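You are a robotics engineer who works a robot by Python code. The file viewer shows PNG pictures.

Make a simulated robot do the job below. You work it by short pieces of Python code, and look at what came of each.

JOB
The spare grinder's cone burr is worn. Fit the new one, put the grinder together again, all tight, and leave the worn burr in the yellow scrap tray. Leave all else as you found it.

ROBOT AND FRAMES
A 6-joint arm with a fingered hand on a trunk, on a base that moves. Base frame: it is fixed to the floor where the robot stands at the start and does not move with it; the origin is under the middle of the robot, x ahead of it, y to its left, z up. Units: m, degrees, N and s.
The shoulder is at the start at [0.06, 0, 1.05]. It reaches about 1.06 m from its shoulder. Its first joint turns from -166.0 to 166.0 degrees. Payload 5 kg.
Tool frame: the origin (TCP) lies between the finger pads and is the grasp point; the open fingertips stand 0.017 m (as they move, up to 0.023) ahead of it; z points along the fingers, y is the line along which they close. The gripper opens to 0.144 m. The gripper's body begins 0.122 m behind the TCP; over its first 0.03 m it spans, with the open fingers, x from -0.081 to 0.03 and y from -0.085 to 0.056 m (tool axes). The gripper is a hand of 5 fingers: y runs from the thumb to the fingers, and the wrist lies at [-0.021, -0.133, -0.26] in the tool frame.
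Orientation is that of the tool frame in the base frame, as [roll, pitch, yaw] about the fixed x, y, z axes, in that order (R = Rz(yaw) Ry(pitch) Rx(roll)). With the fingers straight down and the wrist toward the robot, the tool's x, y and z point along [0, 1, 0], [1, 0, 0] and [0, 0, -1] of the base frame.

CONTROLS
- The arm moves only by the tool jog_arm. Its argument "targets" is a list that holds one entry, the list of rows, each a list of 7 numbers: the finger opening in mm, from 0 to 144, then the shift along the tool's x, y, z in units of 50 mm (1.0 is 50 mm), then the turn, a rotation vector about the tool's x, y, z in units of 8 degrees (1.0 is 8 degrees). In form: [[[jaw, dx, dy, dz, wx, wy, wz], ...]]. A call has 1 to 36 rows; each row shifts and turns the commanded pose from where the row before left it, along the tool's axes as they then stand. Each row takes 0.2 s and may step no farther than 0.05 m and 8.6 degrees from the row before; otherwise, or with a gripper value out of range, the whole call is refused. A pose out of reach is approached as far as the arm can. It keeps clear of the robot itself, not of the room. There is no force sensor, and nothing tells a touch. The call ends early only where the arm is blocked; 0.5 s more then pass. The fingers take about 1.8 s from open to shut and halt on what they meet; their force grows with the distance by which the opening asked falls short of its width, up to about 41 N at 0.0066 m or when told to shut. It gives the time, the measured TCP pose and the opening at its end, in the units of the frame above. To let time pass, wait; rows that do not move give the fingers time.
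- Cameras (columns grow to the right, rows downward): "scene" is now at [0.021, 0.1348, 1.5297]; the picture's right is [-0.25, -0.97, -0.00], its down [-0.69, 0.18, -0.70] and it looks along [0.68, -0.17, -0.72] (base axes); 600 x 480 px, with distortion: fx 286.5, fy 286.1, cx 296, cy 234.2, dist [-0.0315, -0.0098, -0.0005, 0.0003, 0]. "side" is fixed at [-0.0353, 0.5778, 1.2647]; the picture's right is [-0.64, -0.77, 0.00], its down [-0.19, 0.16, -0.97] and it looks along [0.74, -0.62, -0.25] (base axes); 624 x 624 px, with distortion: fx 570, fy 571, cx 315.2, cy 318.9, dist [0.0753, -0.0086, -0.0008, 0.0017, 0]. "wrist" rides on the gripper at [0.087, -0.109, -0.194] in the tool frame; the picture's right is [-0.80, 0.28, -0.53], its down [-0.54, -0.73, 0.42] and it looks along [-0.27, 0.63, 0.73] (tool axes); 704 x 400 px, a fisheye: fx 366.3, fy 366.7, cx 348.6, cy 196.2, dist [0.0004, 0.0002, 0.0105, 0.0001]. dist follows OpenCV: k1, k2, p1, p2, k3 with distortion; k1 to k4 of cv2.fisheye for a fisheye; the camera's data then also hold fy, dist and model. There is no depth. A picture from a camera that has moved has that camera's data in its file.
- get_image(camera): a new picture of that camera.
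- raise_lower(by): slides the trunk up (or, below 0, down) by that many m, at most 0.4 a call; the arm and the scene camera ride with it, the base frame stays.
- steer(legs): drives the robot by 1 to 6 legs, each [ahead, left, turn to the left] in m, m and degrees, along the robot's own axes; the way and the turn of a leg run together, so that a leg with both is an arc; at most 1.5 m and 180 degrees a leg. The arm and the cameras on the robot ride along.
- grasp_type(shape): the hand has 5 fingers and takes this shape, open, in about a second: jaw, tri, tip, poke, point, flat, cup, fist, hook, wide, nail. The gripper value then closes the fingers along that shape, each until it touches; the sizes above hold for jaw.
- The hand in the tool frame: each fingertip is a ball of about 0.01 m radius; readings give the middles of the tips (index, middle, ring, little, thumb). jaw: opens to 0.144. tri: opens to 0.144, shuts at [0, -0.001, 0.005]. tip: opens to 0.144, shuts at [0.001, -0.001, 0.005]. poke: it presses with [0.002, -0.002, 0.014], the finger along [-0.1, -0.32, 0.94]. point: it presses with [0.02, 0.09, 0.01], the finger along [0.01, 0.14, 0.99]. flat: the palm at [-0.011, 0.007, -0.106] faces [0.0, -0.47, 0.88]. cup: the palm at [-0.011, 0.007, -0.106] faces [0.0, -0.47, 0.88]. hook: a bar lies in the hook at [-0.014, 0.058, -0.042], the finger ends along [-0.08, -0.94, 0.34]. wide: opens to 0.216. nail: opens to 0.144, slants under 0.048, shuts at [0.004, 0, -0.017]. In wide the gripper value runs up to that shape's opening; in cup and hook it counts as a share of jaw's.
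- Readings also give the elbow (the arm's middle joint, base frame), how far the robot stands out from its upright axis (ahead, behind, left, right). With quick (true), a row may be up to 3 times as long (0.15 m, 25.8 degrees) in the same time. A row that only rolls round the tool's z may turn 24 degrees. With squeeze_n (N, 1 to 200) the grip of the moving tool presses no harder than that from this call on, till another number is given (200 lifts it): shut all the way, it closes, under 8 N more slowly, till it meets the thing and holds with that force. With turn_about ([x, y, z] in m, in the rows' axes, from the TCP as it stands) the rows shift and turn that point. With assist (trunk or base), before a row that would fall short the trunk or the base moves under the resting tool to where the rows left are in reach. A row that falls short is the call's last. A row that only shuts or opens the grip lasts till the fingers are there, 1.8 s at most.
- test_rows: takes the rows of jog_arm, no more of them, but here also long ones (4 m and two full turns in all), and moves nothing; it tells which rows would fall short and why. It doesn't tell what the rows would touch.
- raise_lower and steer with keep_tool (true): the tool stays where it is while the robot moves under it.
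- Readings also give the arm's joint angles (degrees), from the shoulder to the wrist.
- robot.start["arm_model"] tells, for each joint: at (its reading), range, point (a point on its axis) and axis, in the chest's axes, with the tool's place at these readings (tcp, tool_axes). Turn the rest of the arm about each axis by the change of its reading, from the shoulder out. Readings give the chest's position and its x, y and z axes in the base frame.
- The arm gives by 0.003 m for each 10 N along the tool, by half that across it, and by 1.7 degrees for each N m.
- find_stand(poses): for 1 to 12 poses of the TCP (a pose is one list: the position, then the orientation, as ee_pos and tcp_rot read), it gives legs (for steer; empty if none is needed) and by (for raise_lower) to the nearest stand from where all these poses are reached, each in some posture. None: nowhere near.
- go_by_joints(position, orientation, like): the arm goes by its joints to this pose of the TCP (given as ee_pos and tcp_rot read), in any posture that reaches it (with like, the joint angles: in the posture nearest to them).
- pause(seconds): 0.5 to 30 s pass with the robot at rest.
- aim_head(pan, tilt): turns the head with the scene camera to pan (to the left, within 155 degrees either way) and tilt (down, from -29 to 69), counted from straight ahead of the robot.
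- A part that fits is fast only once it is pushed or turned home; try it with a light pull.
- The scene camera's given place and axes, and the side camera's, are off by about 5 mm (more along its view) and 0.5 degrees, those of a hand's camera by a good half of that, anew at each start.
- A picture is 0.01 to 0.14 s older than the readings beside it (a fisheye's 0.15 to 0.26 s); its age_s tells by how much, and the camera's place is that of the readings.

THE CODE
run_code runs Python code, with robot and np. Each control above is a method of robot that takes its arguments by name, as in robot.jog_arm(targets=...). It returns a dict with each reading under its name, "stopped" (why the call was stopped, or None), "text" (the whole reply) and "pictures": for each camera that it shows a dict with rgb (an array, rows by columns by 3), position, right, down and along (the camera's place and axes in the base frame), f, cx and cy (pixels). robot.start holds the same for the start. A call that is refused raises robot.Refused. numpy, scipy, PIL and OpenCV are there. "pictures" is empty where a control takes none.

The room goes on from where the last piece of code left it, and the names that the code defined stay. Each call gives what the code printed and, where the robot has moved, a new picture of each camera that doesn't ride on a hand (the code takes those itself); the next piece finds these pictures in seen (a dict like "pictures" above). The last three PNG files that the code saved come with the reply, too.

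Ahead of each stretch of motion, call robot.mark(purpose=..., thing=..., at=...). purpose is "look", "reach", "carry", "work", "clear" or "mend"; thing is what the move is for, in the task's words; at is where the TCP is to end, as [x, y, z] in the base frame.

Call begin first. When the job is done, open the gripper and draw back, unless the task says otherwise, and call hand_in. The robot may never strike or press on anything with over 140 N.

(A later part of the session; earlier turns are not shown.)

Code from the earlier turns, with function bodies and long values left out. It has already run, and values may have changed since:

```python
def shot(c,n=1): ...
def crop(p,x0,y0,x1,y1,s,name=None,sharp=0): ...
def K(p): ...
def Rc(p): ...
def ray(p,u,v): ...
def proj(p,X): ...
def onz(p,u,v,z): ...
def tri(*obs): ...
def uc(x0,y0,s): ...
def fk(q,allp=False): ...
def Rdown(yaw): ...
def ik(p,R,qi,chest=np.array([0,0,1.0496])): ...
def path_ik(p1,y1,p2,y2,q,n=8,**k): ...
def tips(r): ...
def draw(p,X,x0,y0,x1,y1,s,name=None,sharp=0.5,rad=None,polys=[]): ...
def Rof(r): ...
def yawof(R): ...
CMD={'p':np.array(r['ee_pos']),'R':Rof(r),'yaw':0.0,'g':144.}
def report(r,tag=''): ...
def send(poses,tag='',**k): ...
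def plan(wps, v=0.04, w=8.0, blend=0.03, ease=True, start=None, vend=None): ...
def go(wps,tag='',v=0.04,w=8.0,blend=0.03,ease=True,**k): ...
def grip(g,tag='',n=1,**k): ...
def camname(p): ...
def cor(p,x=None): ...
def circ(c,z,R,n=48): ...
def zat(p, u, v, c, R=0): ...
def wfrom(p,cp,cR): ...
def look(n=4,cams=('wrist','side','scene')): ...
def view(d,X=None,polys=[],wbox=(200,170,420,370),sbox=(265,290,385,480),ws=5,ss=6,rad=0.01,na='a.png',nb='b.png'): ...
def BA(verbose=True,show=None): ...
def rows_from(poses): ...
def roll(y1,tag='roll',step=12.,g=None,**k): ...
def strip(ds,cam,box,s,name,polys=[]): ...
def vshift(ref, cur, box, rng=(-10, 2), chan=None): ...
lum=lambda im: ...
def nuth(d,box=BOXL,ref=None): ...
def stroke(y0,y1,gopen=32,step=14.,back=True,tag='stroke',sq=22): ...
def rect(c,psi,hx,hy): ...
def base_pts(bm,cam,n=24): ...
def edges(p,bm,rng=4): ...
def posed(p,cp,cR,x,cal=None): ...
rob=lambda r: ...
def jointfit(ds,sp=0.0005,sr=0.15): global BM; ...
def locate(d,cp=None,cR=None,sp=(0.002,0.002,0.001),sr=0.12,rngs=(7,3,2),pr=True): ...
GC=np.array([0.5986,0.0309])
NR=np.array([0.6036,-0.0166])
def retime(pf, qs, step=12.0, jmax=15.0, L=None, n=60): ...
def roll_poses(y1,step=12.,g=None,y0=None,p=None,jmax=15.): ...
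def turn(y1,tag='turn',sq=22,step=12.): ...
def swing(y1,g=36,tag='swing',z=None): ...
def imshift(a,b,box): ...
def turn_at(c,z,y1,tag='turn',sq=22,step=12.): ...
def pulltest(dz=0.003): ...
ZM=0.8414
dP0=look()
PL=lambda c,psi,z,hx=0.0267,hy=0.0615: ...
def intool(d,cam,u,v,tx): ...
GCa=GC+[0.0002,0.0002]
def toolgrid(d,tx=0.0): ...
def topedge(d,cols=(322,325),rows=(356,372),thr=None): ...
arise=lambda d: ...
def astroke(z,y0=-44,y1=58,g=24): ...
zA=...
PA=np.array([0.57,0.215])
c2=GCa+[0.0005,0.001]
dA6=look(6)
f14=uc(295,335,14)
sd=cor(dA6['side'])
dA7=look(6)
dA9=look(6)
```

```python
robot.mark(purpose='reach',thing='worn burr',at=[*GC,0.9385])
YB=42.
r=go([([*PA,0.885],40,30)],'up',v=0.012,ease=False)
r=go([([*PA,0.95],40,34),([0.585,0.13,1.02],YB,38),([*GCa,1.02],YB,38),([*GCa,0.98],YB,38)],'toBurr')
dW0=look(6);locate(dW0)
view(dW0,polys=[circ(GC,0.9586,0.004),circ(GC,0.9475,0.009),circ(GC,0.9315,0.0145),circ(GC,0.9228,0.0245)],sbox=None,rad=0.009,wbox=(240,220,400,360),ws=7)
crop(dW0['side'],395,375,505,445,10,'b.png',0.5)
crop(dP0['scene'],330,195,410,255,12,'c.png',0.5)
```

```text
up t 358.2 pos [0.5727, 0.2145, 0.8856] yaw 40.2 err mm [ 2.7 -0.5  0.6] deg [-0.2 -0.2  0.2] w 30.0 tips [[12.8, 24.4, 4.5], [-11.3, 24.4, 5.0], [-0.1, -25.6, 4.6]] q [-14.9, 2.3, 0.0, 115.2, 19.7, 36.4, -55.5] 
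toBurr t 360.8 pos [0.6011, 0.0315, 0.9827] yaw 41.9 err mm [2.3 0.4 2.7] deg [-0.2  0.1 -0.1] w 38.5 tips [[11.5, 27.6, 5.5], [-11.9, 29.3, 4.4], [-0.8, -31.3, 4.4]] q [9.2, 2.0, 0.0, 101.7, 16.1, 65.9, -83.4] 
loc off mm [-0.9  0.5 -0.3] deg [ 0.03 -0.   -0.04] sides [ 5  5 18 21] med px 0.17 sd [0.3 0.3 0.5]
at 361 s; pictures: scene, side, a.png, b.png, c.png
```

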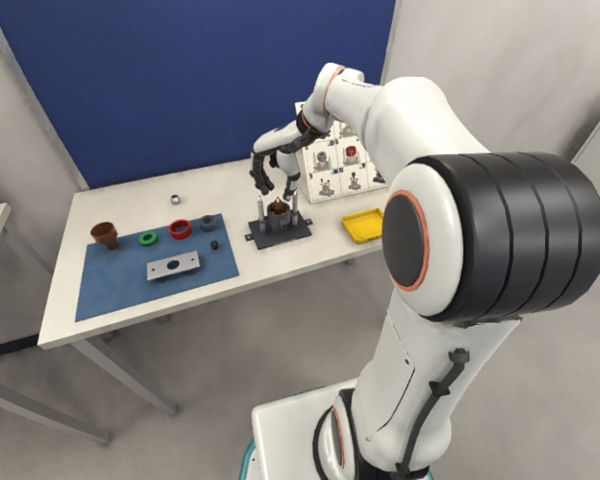

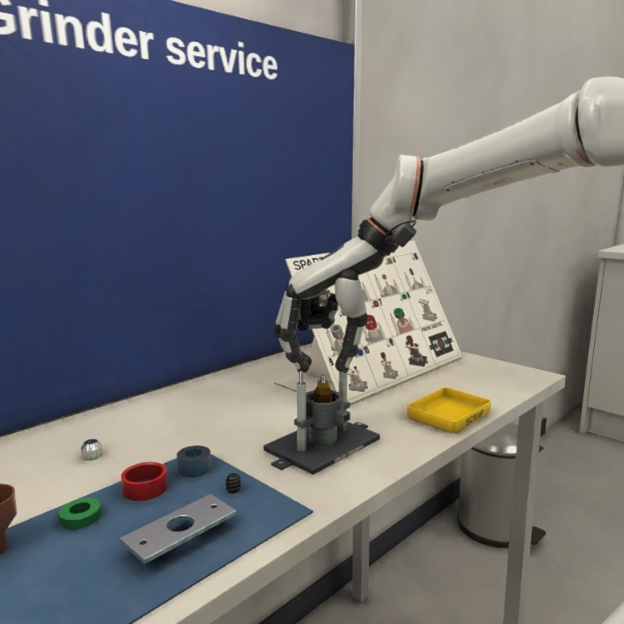

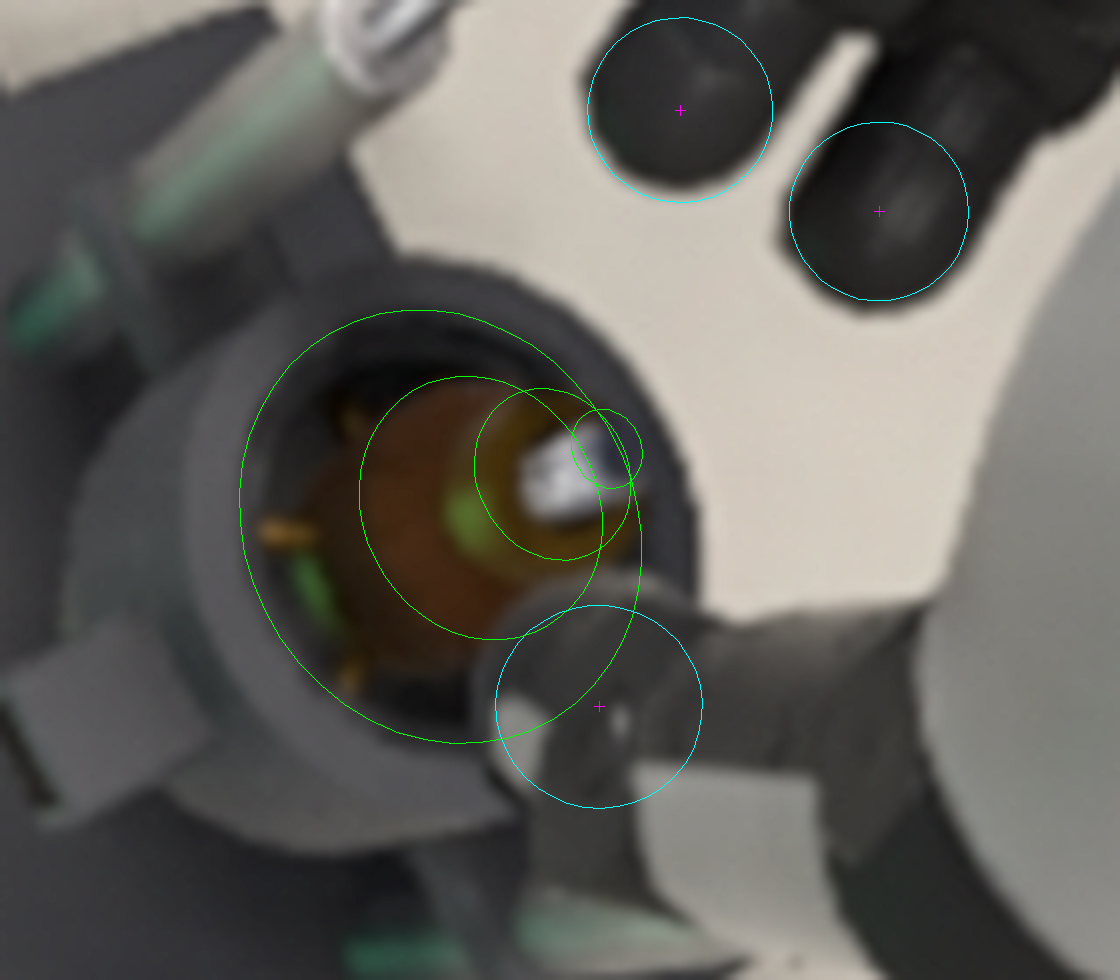

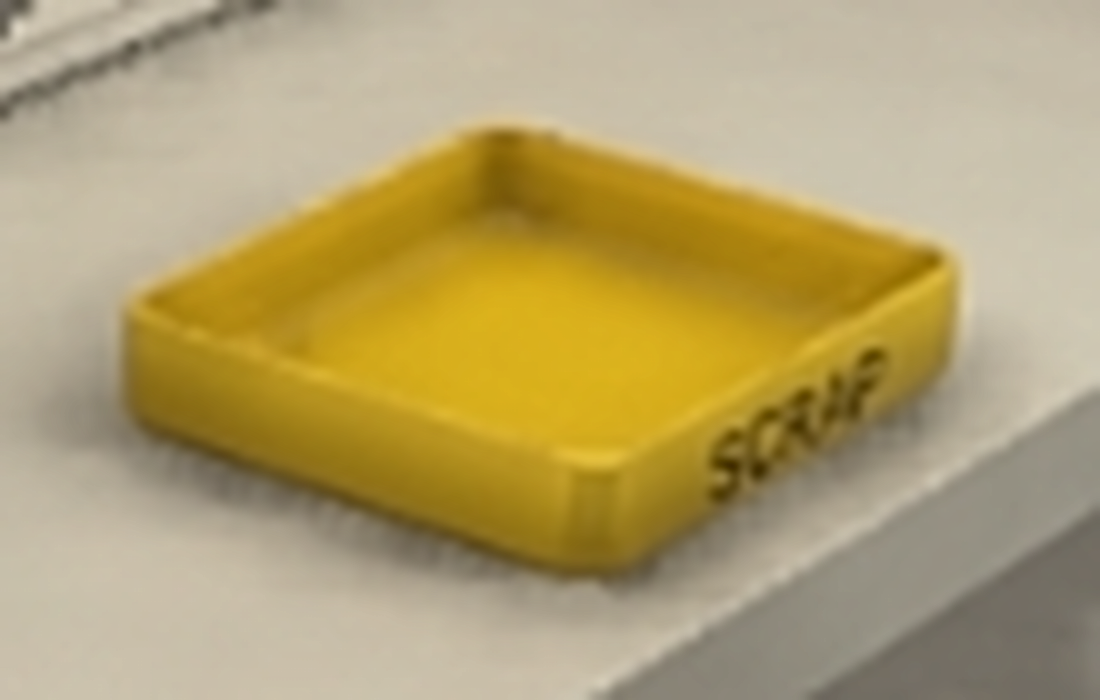

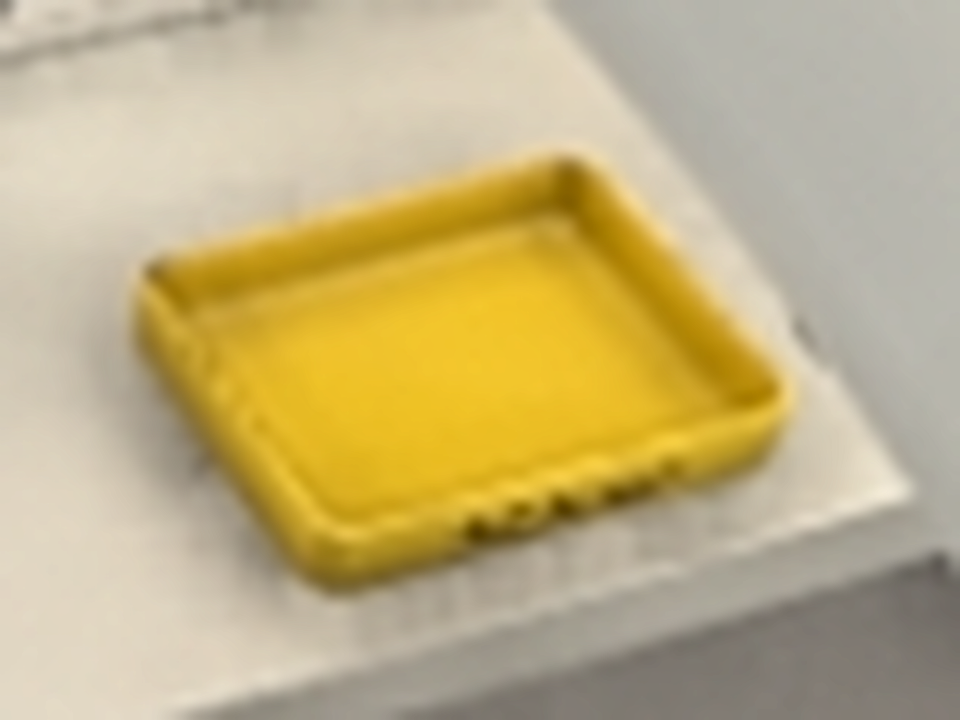

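```python
fs=uc(395,375,10);fc=uc(330,195,12);sd=cor(dW0['side']);sc=cor(dP0['scene'])
TC=[tri((sd,*fs(*a_)),(sc,*fc(*b_))) for a_,b_ in [((128,305),(143,268)),((505,122),(570,150)),((958,255),(792,398)),((595,466),(335,540))]]
for t in TC: print(t)
TRAY=np.mean([t[0] for t in TC],0);print(TRAY)
GCb=GC+[0.0008,-0.0003]
ZW=0.9392
r=go([([*GCb,0.952],YB,36),([*GCb,ZW],YB,34)],'down',v=0.01)
dW1=look(4);locate(dW1)
r=grip(0,'close',squeeze_n=15)
dW2=look(4)
strip([dW1,dW2],'side',(292,355,354,415),12,'c.png',polys=[circ(GC,0.9315,0.0145)])
view(dW2,polys=[circ(GC,0.9475,0.009),circ(GC,0.9315,0.0145)],sbox=None,rad=0.009,wbox=(260,210,400,340),ws=7)
```

```text
(array([ 0.5824, -0.1524,  0.8632]), [array([-0.4, -0.4]), array([0.2, 0.3])])
(array([ 0.5947, -0.2727,  0.8646]), [array([-1. , -0.9]), array([0.4, 0.7])])
(array([ 0.5037, -0.2865,  0.8623]), [array([-0.5, -0.3]), array([0.2, 0.3])])
(array([ 0.4891, -0.1631,  0.8619]), [array([0.1, 0.1]), array([-0. , -0.1])])
[ 0.5425 -0.2187  0.863 ]
down t 362.3 pos [0.6015, 0.0299, 0.9404] yaw 41.9 err mm [ 2.1 -0.7  1.2] deg [-0.2  0.1 -0.1] w 35.7 tips [[11.5, 27.6, 5.5], [-11.9, 27.5, 6.2], [0.1, -28.8, 3.8]] q [9.3, 3.4, 0.0, 106.0, 20.3, 60.4, -85.8] 
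loc off mm [-1.3  0.6  1.3] deg [ 0.04 -0.01 -0.09] sides [ 5  3 18 21] med px 0.18 sd [0.2 0.3 0.4]
close t 363.4 pos [0.6011, 0.0299, 0.9403] yaw 41.9 err mm [ 1.7 -0.7  1.1] deg [-0.3  0.  -0.1] w 26.2 tips [[11.8, 22.6, 4.8], [-12.1, 18.8, 5.5], [0.9, -22.1, 3.6]] q [9.3, 3.3, 0.0, 106.0, 20.2, 60.3, -85.8]
at 363 s; pictures: scene, side, c.png, a.png
```

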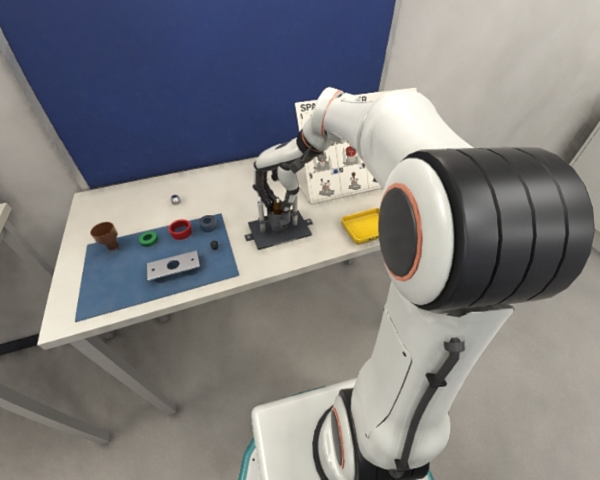

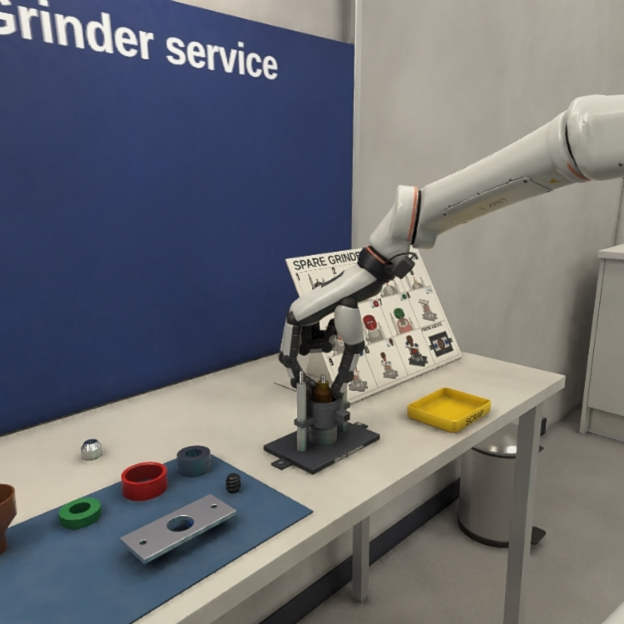

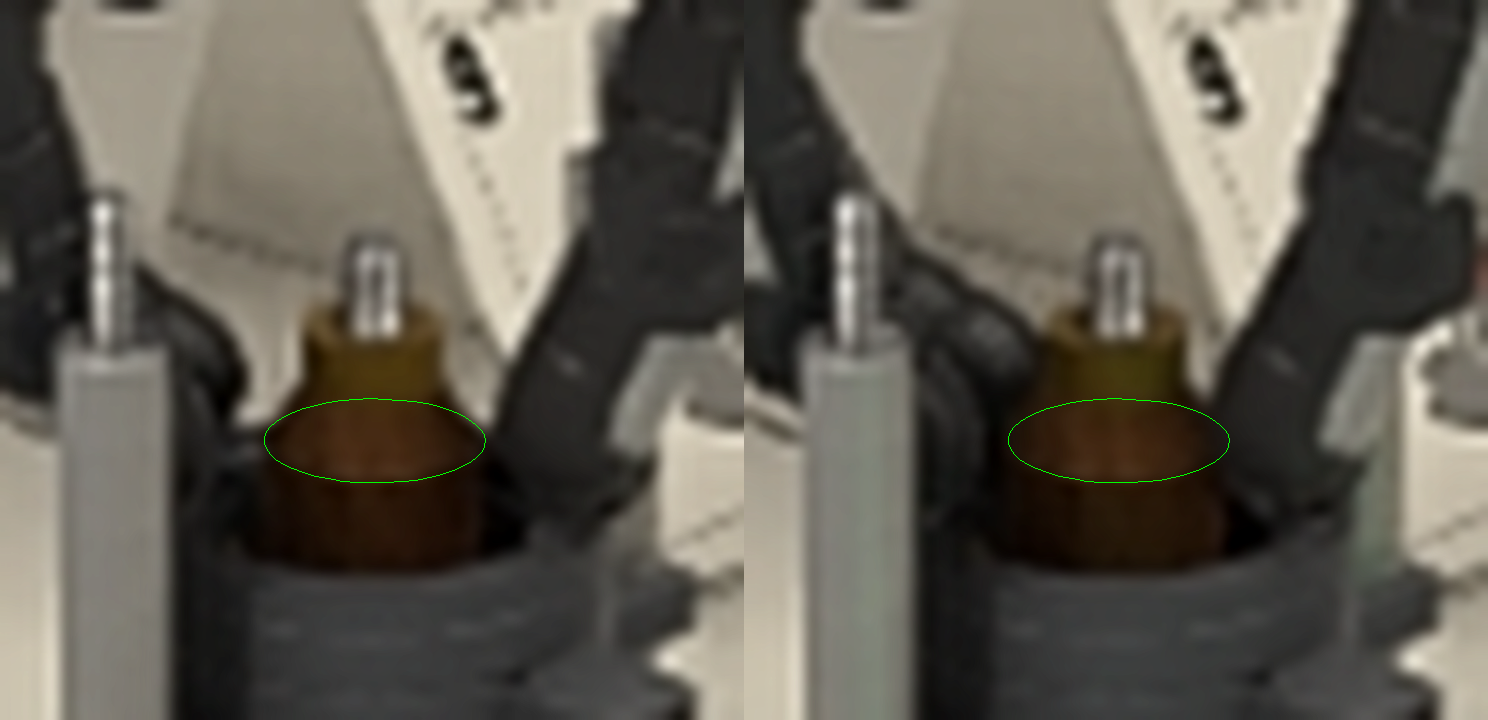

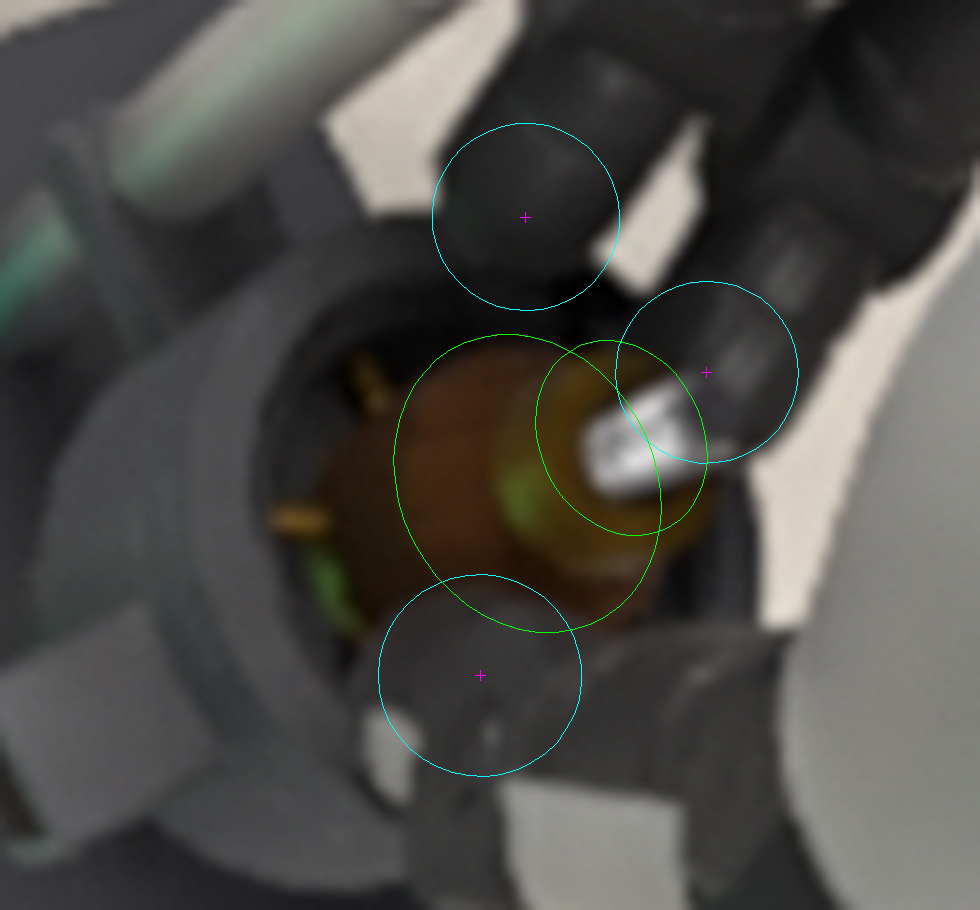

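```python
robot.mark(purpose='carry',thing='worn burr',at=[TRAY[0],TRAY[1],0.867])
ps=[(np.r_[GCb,ZW+dz],Rdown(YB),0) for dz in (0.001,0.0015,0.0015,0.0015,0.003,0.005,0.007)]
r=send(ps,'lift')
dW3=look(4)
strip([dW2,dW3],'side',(292,355,354,415),12,'c.png',polys=[circ(GC,0.9315,0.0145)])
view(dW3,polys=[circ(GC,0.9475+0.007,0.009),circ(GC,0.9315+0.007,0.0145)],sbox=None,rad=0.009,wbox=(260,210,400,340),ws=7)
```

```text
lift t 365.3 pos [0.5999, 0.0304, 0.9466] yaw 41.9 err mm [ 0.5 -0.2  0.4] deg [-0.3  0.  -0.1] w 22.8 tips [[12.3, 21.3, 4.4], [-12.7, 16.4, 5.5], [0.0, -18.9, 4.0]] q [9.3, 3.0, 0.0, 105.4, 19.6, 61.2, -85.3]
at 365 s; pictures: scene, side, c.png, a.png
```

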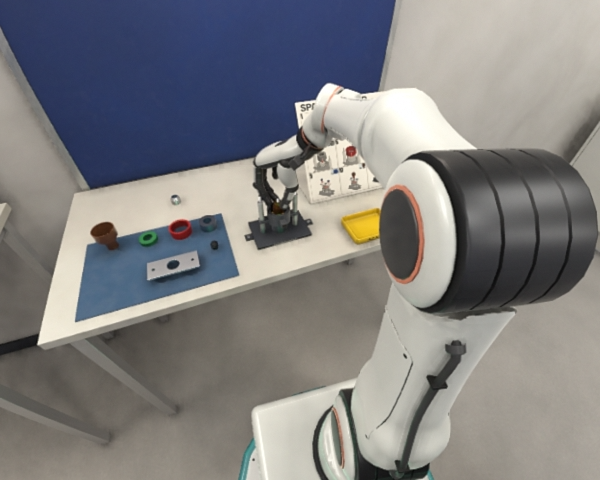

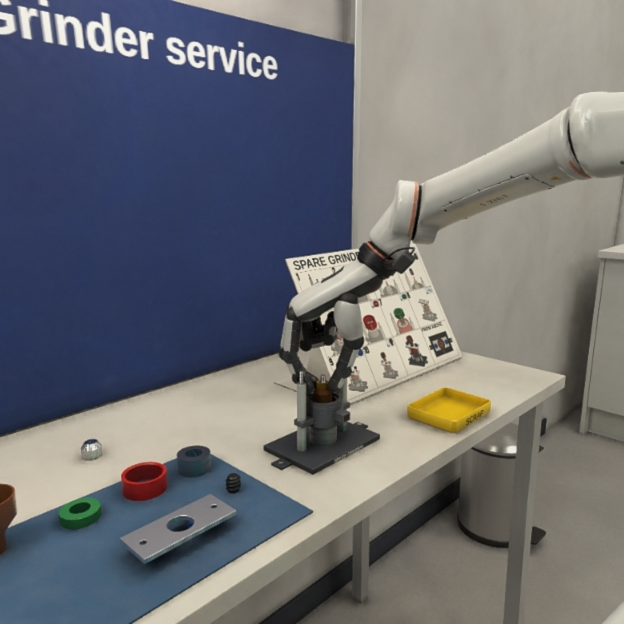

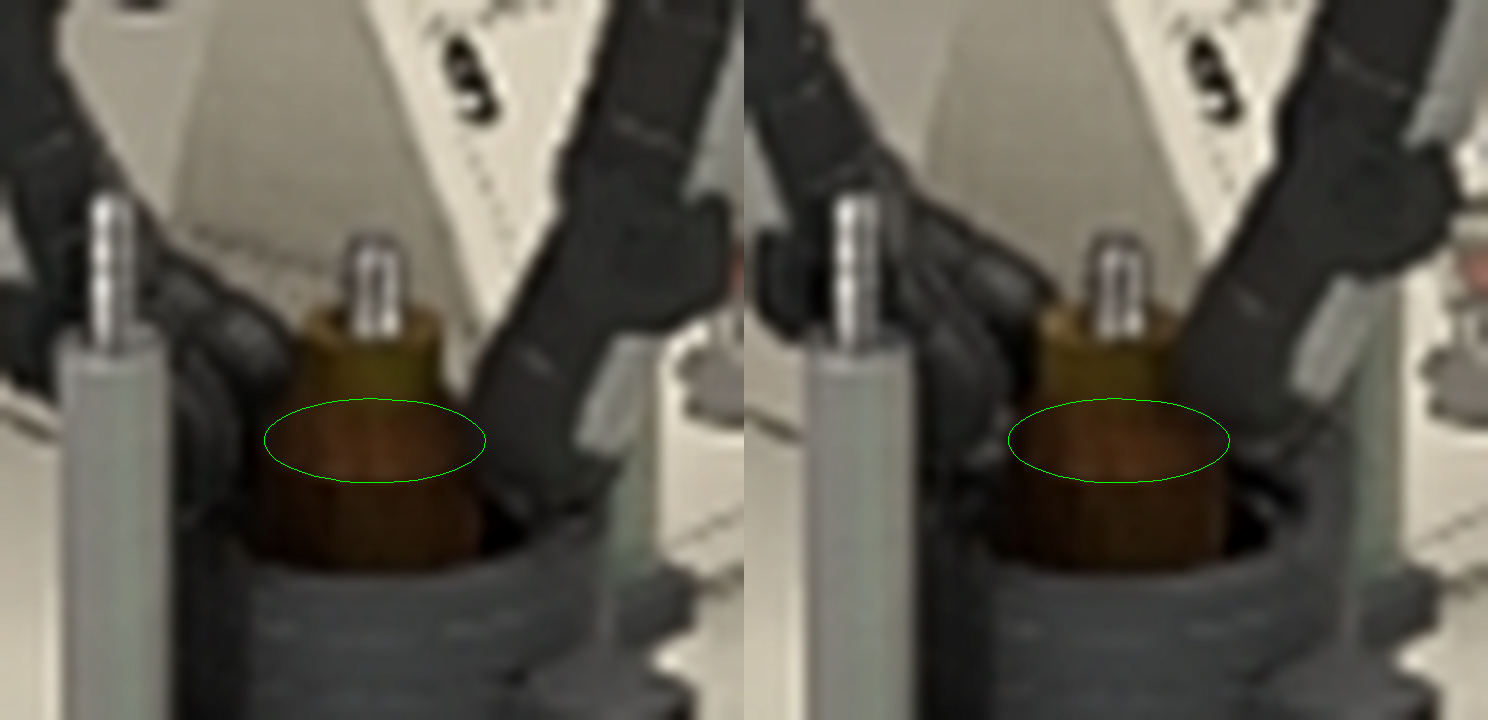

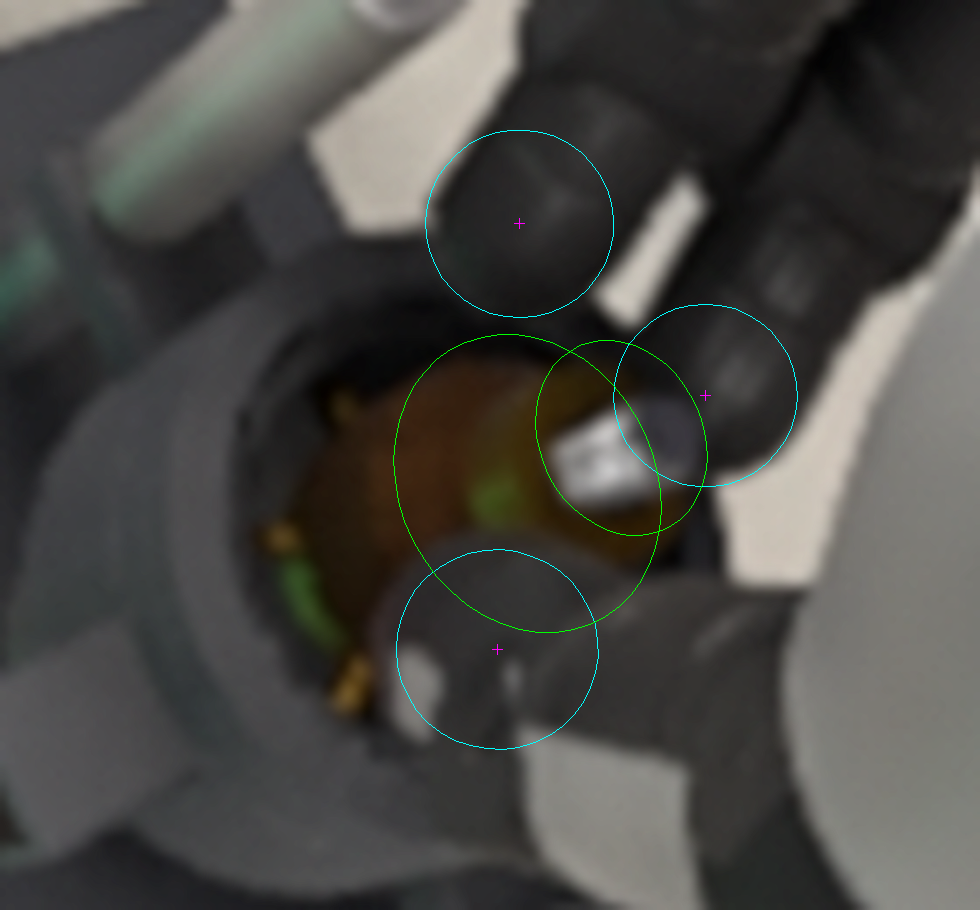

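```python
robot.mark(purpose='mend',thing='worn burr',at=[*GC,0.941])
GCb=GC+[0.0012,-0.0005]
ZW=0.9408
r=send([(np.r_[GCb,0.946],Rdown(YB),29),(np.r_[GCb,0.943],Rdown(YB),29),(np.r_[GCb,ZW],Rdown(YB),29)],'down')
dW4=look(4);locate(dW4)
r=grip(0,'close',squeeze_n=25)
dW5=look(4);locate(dW5)
strip([dW4,dW5],'side',(292,355,354,415),12,'c.png',polys=[circ(GC,0.9315,0.0145)])
view(dW5,polys=[circ(GC,0.9475,0.009),circ(GC,0.9315,0.0145)],sbox=None,rad=0.009,wbox=(260,210,400,340),ws=7)
```

```text
down t 367.0 pos [0.6021, 0.0287, 0.9434] yaw 41.9 err mm [ 2.3 -1.7  2.6] deg [-0.2  0.1 -0.1] w 28.3 tips [[12.5, 23.9, 5.8], [-11.7, 25.9, 6.2], [0.3, -25.0, 3.9]] q [9.3, 3.3, 0.0, 105.7, 20.0, 60.7, -85.7] 
loc off mm [-1.4  1.   0.5] deg [ 0.04 -0.01 -0.07] sides [ 6  3 18 21] med px 0.17 sd [0.2 0.3 0.4]
close t 368.1 pos [0.6016, 0.0294, 0.9441] yaw 41.9 err mm [ 1.8 -1.   3.3] deg [-0.3  0.  -0.1] w 14.9 tips [[11.8, 15.6, 5.9], [-12.7, 15.4, 6.2], [0.4, -22.0, 4.7]] q [9.3, 3.3, 0.0, 105.6, 20.0, 60.7, -85.7] 
loc off mm [-0.7  0.9  0.9] deg [ 0.03 -0.01 -0.06] sides [ 5  3 18 21] med px 0.14 sd [0.2 0.3 0.4]
at 368 s; pictures: scene, side, c.png, a.png
```

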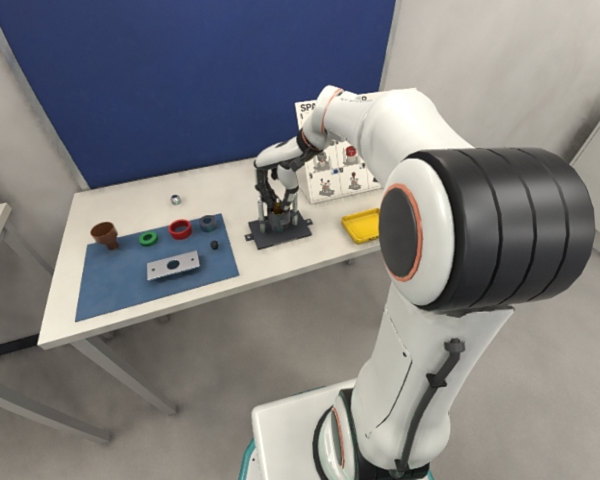

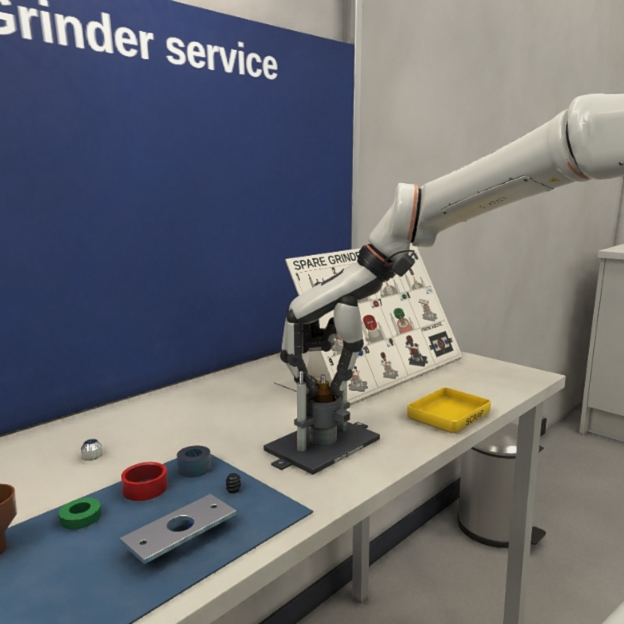

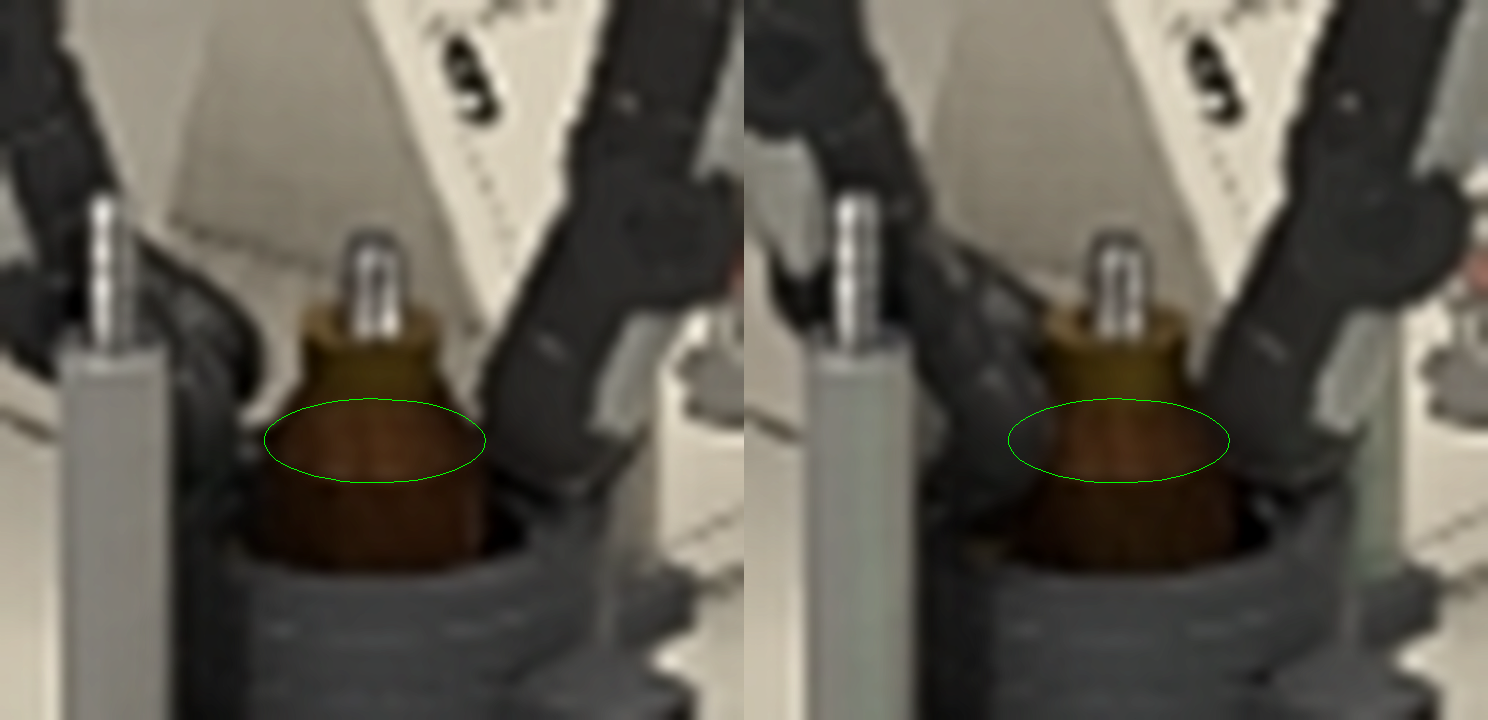

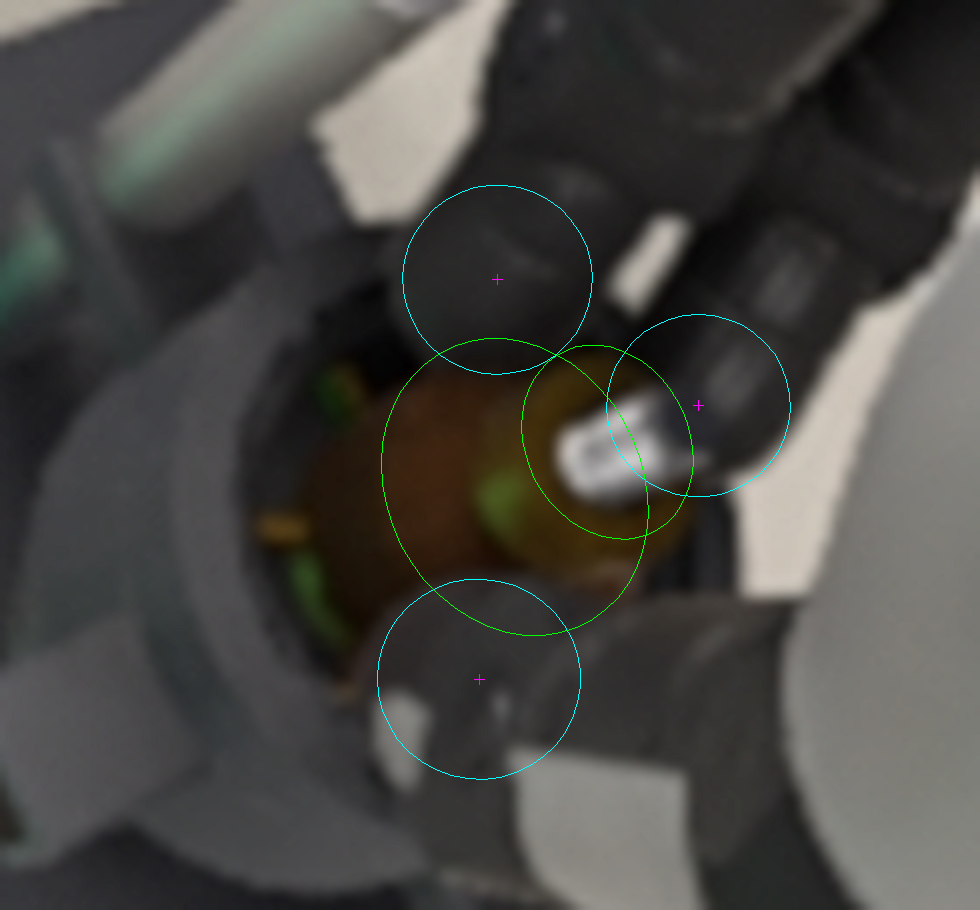

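```python
robot.mark(purpose='carry',thing='worn burr',at=[TRAY[0],TRAY[1],0.869])
r=go([([*GCb,ZW+0.008],YB,0)],'lift',v=0.002)
dW6=look(4);locate(dW6)
strip([dW5,dW6],'side',(292,355,354,415),12,'c.png',polys=[circ(GC,0.9315,0.0145)])
view(dW6,polys=[circ(GC,0.9475+0.008,0.009),circ(GC,0.9315+0.008,0.0145)],sbox=None,rad=0.009,wbox=(260,210,400,340),ws=7)
```

```text
lift t 369.8 pos [0.6012, 0.0304, 0.9504] yaw 41.9 err mm [1.4 0.  1.6] deg [-0.2 -0.2 -0.1] w 11.7 tips [[12.0, 10.5, 4.5], [-11.4, 13.6, 6.6], [-0.6, -18.6, 3.0]] q [9.3, 3.0, 0.0, 105.0, 19.5, 61.5, -85.3] 
loc off mm [0.2 0.6 0.2] deg [ 0.04 -0.02 -0.05] sides [ 6  3 18 21] med px 0.16 sd [0.2 0.3 0.4]
at 370 s; pictures: scene, side, c.png, a.png
```

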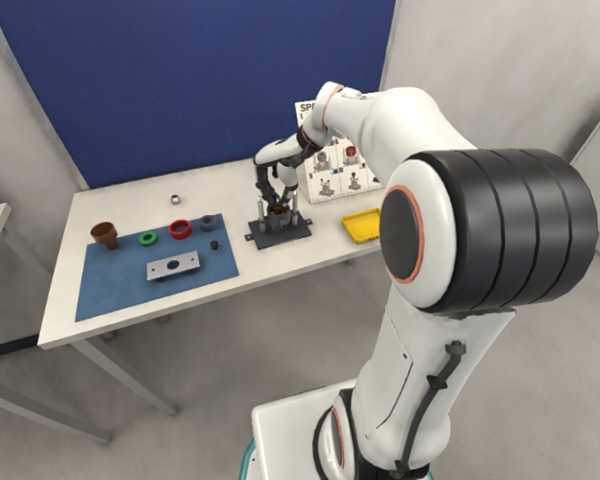

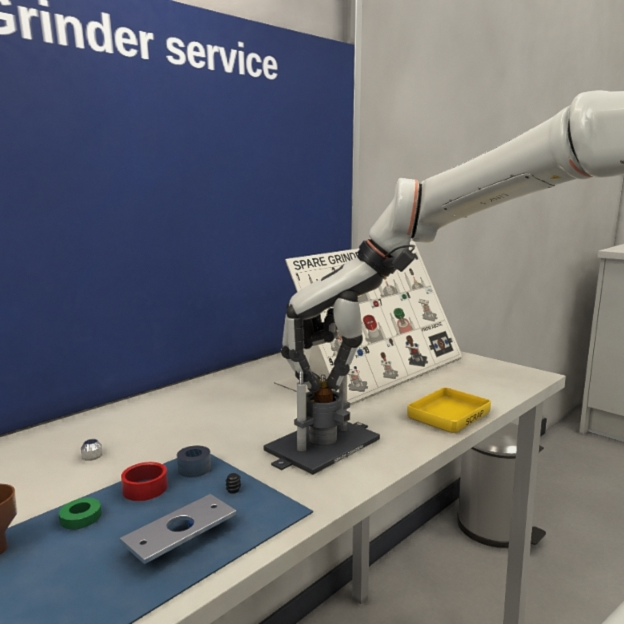

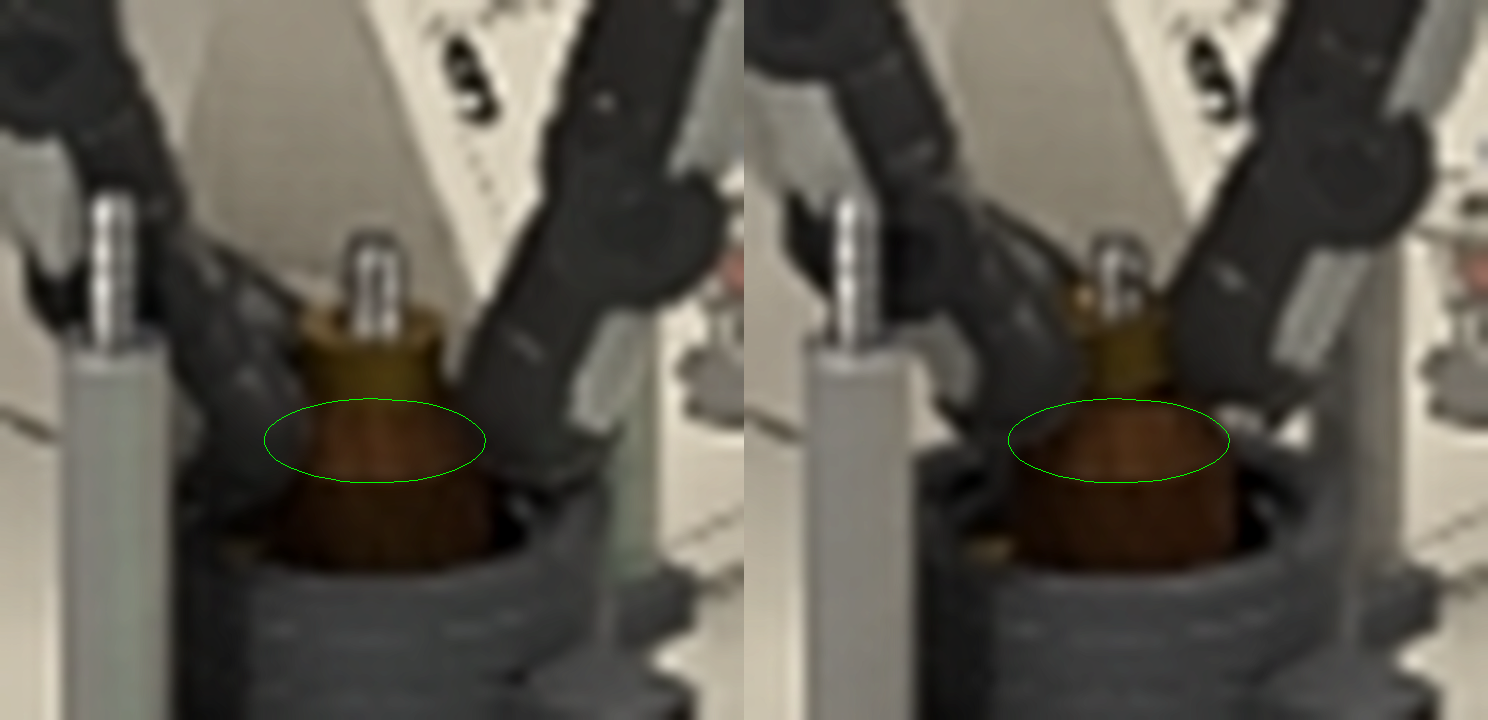

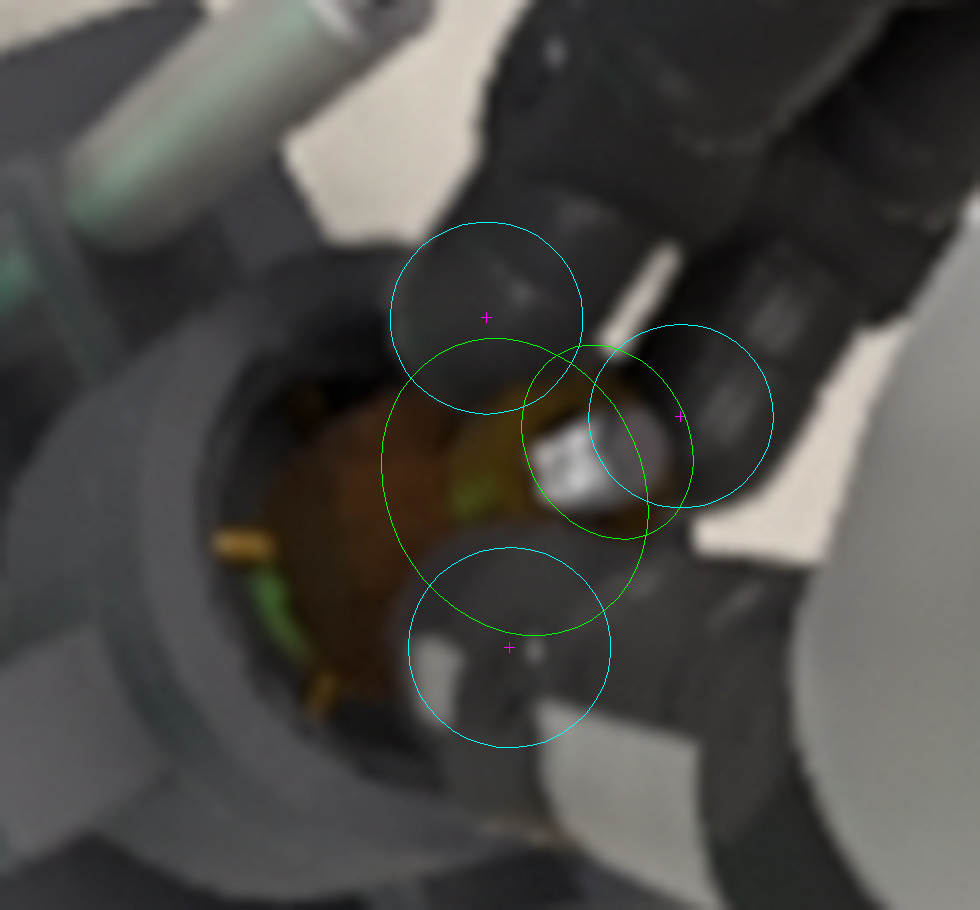

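```python
robot.mark(purpose='mend',thing='brass spacer',at=[*GC,0.950])
GCs=GC+[0.0003,-0.0012]
ZS=0.9502
r=send([(CMD['p'].copy(),CMD['R'].copy(),22),(np.r_[GCs,ZS],Rdown(YB),22)],'open')
r=grip(0,'close',squeeze_n=14)
dS1=look(4);locate(dS1)
robot.mark(purpose='carry',thing='brass spacer',at=[*NR,0.97])
r=go([([*GCs,ZS+0.009],YB,0)],'lift',v=0.003)
dS2=look(4);locate(dS2)
strip([dS1,dS2],'side',(292,355,354,415),12,'c.png',polys=[circ(GC,0.9315,0.0145)])
view(dS2,polys=[circ(GC,0.9475+0.009,0.009)],sbox=None,rad=0.009,wbox=(260,210,400,340),ws=7)
```

```text
open t 371.7 pos [0.6003, 0.0314, 0.9521] yaw 41.9 err mm [1.4 1.7 1.9] deg [-0.3  0.  -0.1] w 22.1 tips [[11.4, 20.2, 6.4], [-11.4, 20.7, 6.1], [-0.6, -21.6, 4.5]] q [9.3, 2.9, 0.0, 104.9, 19.2, 61.8, -85.2] 
close t 372.8 pos [0.6008, 0.0318, 0.9524] yaw 41.9 err mm [1.9 2.1 2.2] deg [-0.2 -0.1 -0.1] w 9.0 tips [[12.1, 10.9, 4.9], [-12.6, 13.8, 6.3], [0.3, -18.9, 3.7]] q [9.3, 2.9, 0.0, 104.9, 19.3, 61.7, -85.2] 
loc off mm [ 0.2  1.8 -0.4] deg [ 0.04 -0.01 -0.05] sides [ 7  3 18 21] med px 0.15 sd [0.2 0.3 0.4]
lift t 374.3 pos [0.6016, 0.0301, 0.9609] yaw 41.9 err mm [2.7 0.4 1.7] deg [-0.3  0.  -0.1] w 7.8 tips [[12.1, 10.9, 4.9], [-13.2, 11.6, 5.3], [0.9, -18.1, 4.1]] q [9.3, 2.6, 0.0, 104.0, 18.2, 63.0, -84.6] 
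loc off mm [-0.4  0.8 -1.5] deg [ 0.04 -0.01 -0.03] sides [ 7  4 18 21] med px 0.19 sd [0.3 0.3 0.4]
at 374 s; pictures: scene, side, c.png, a.png
```

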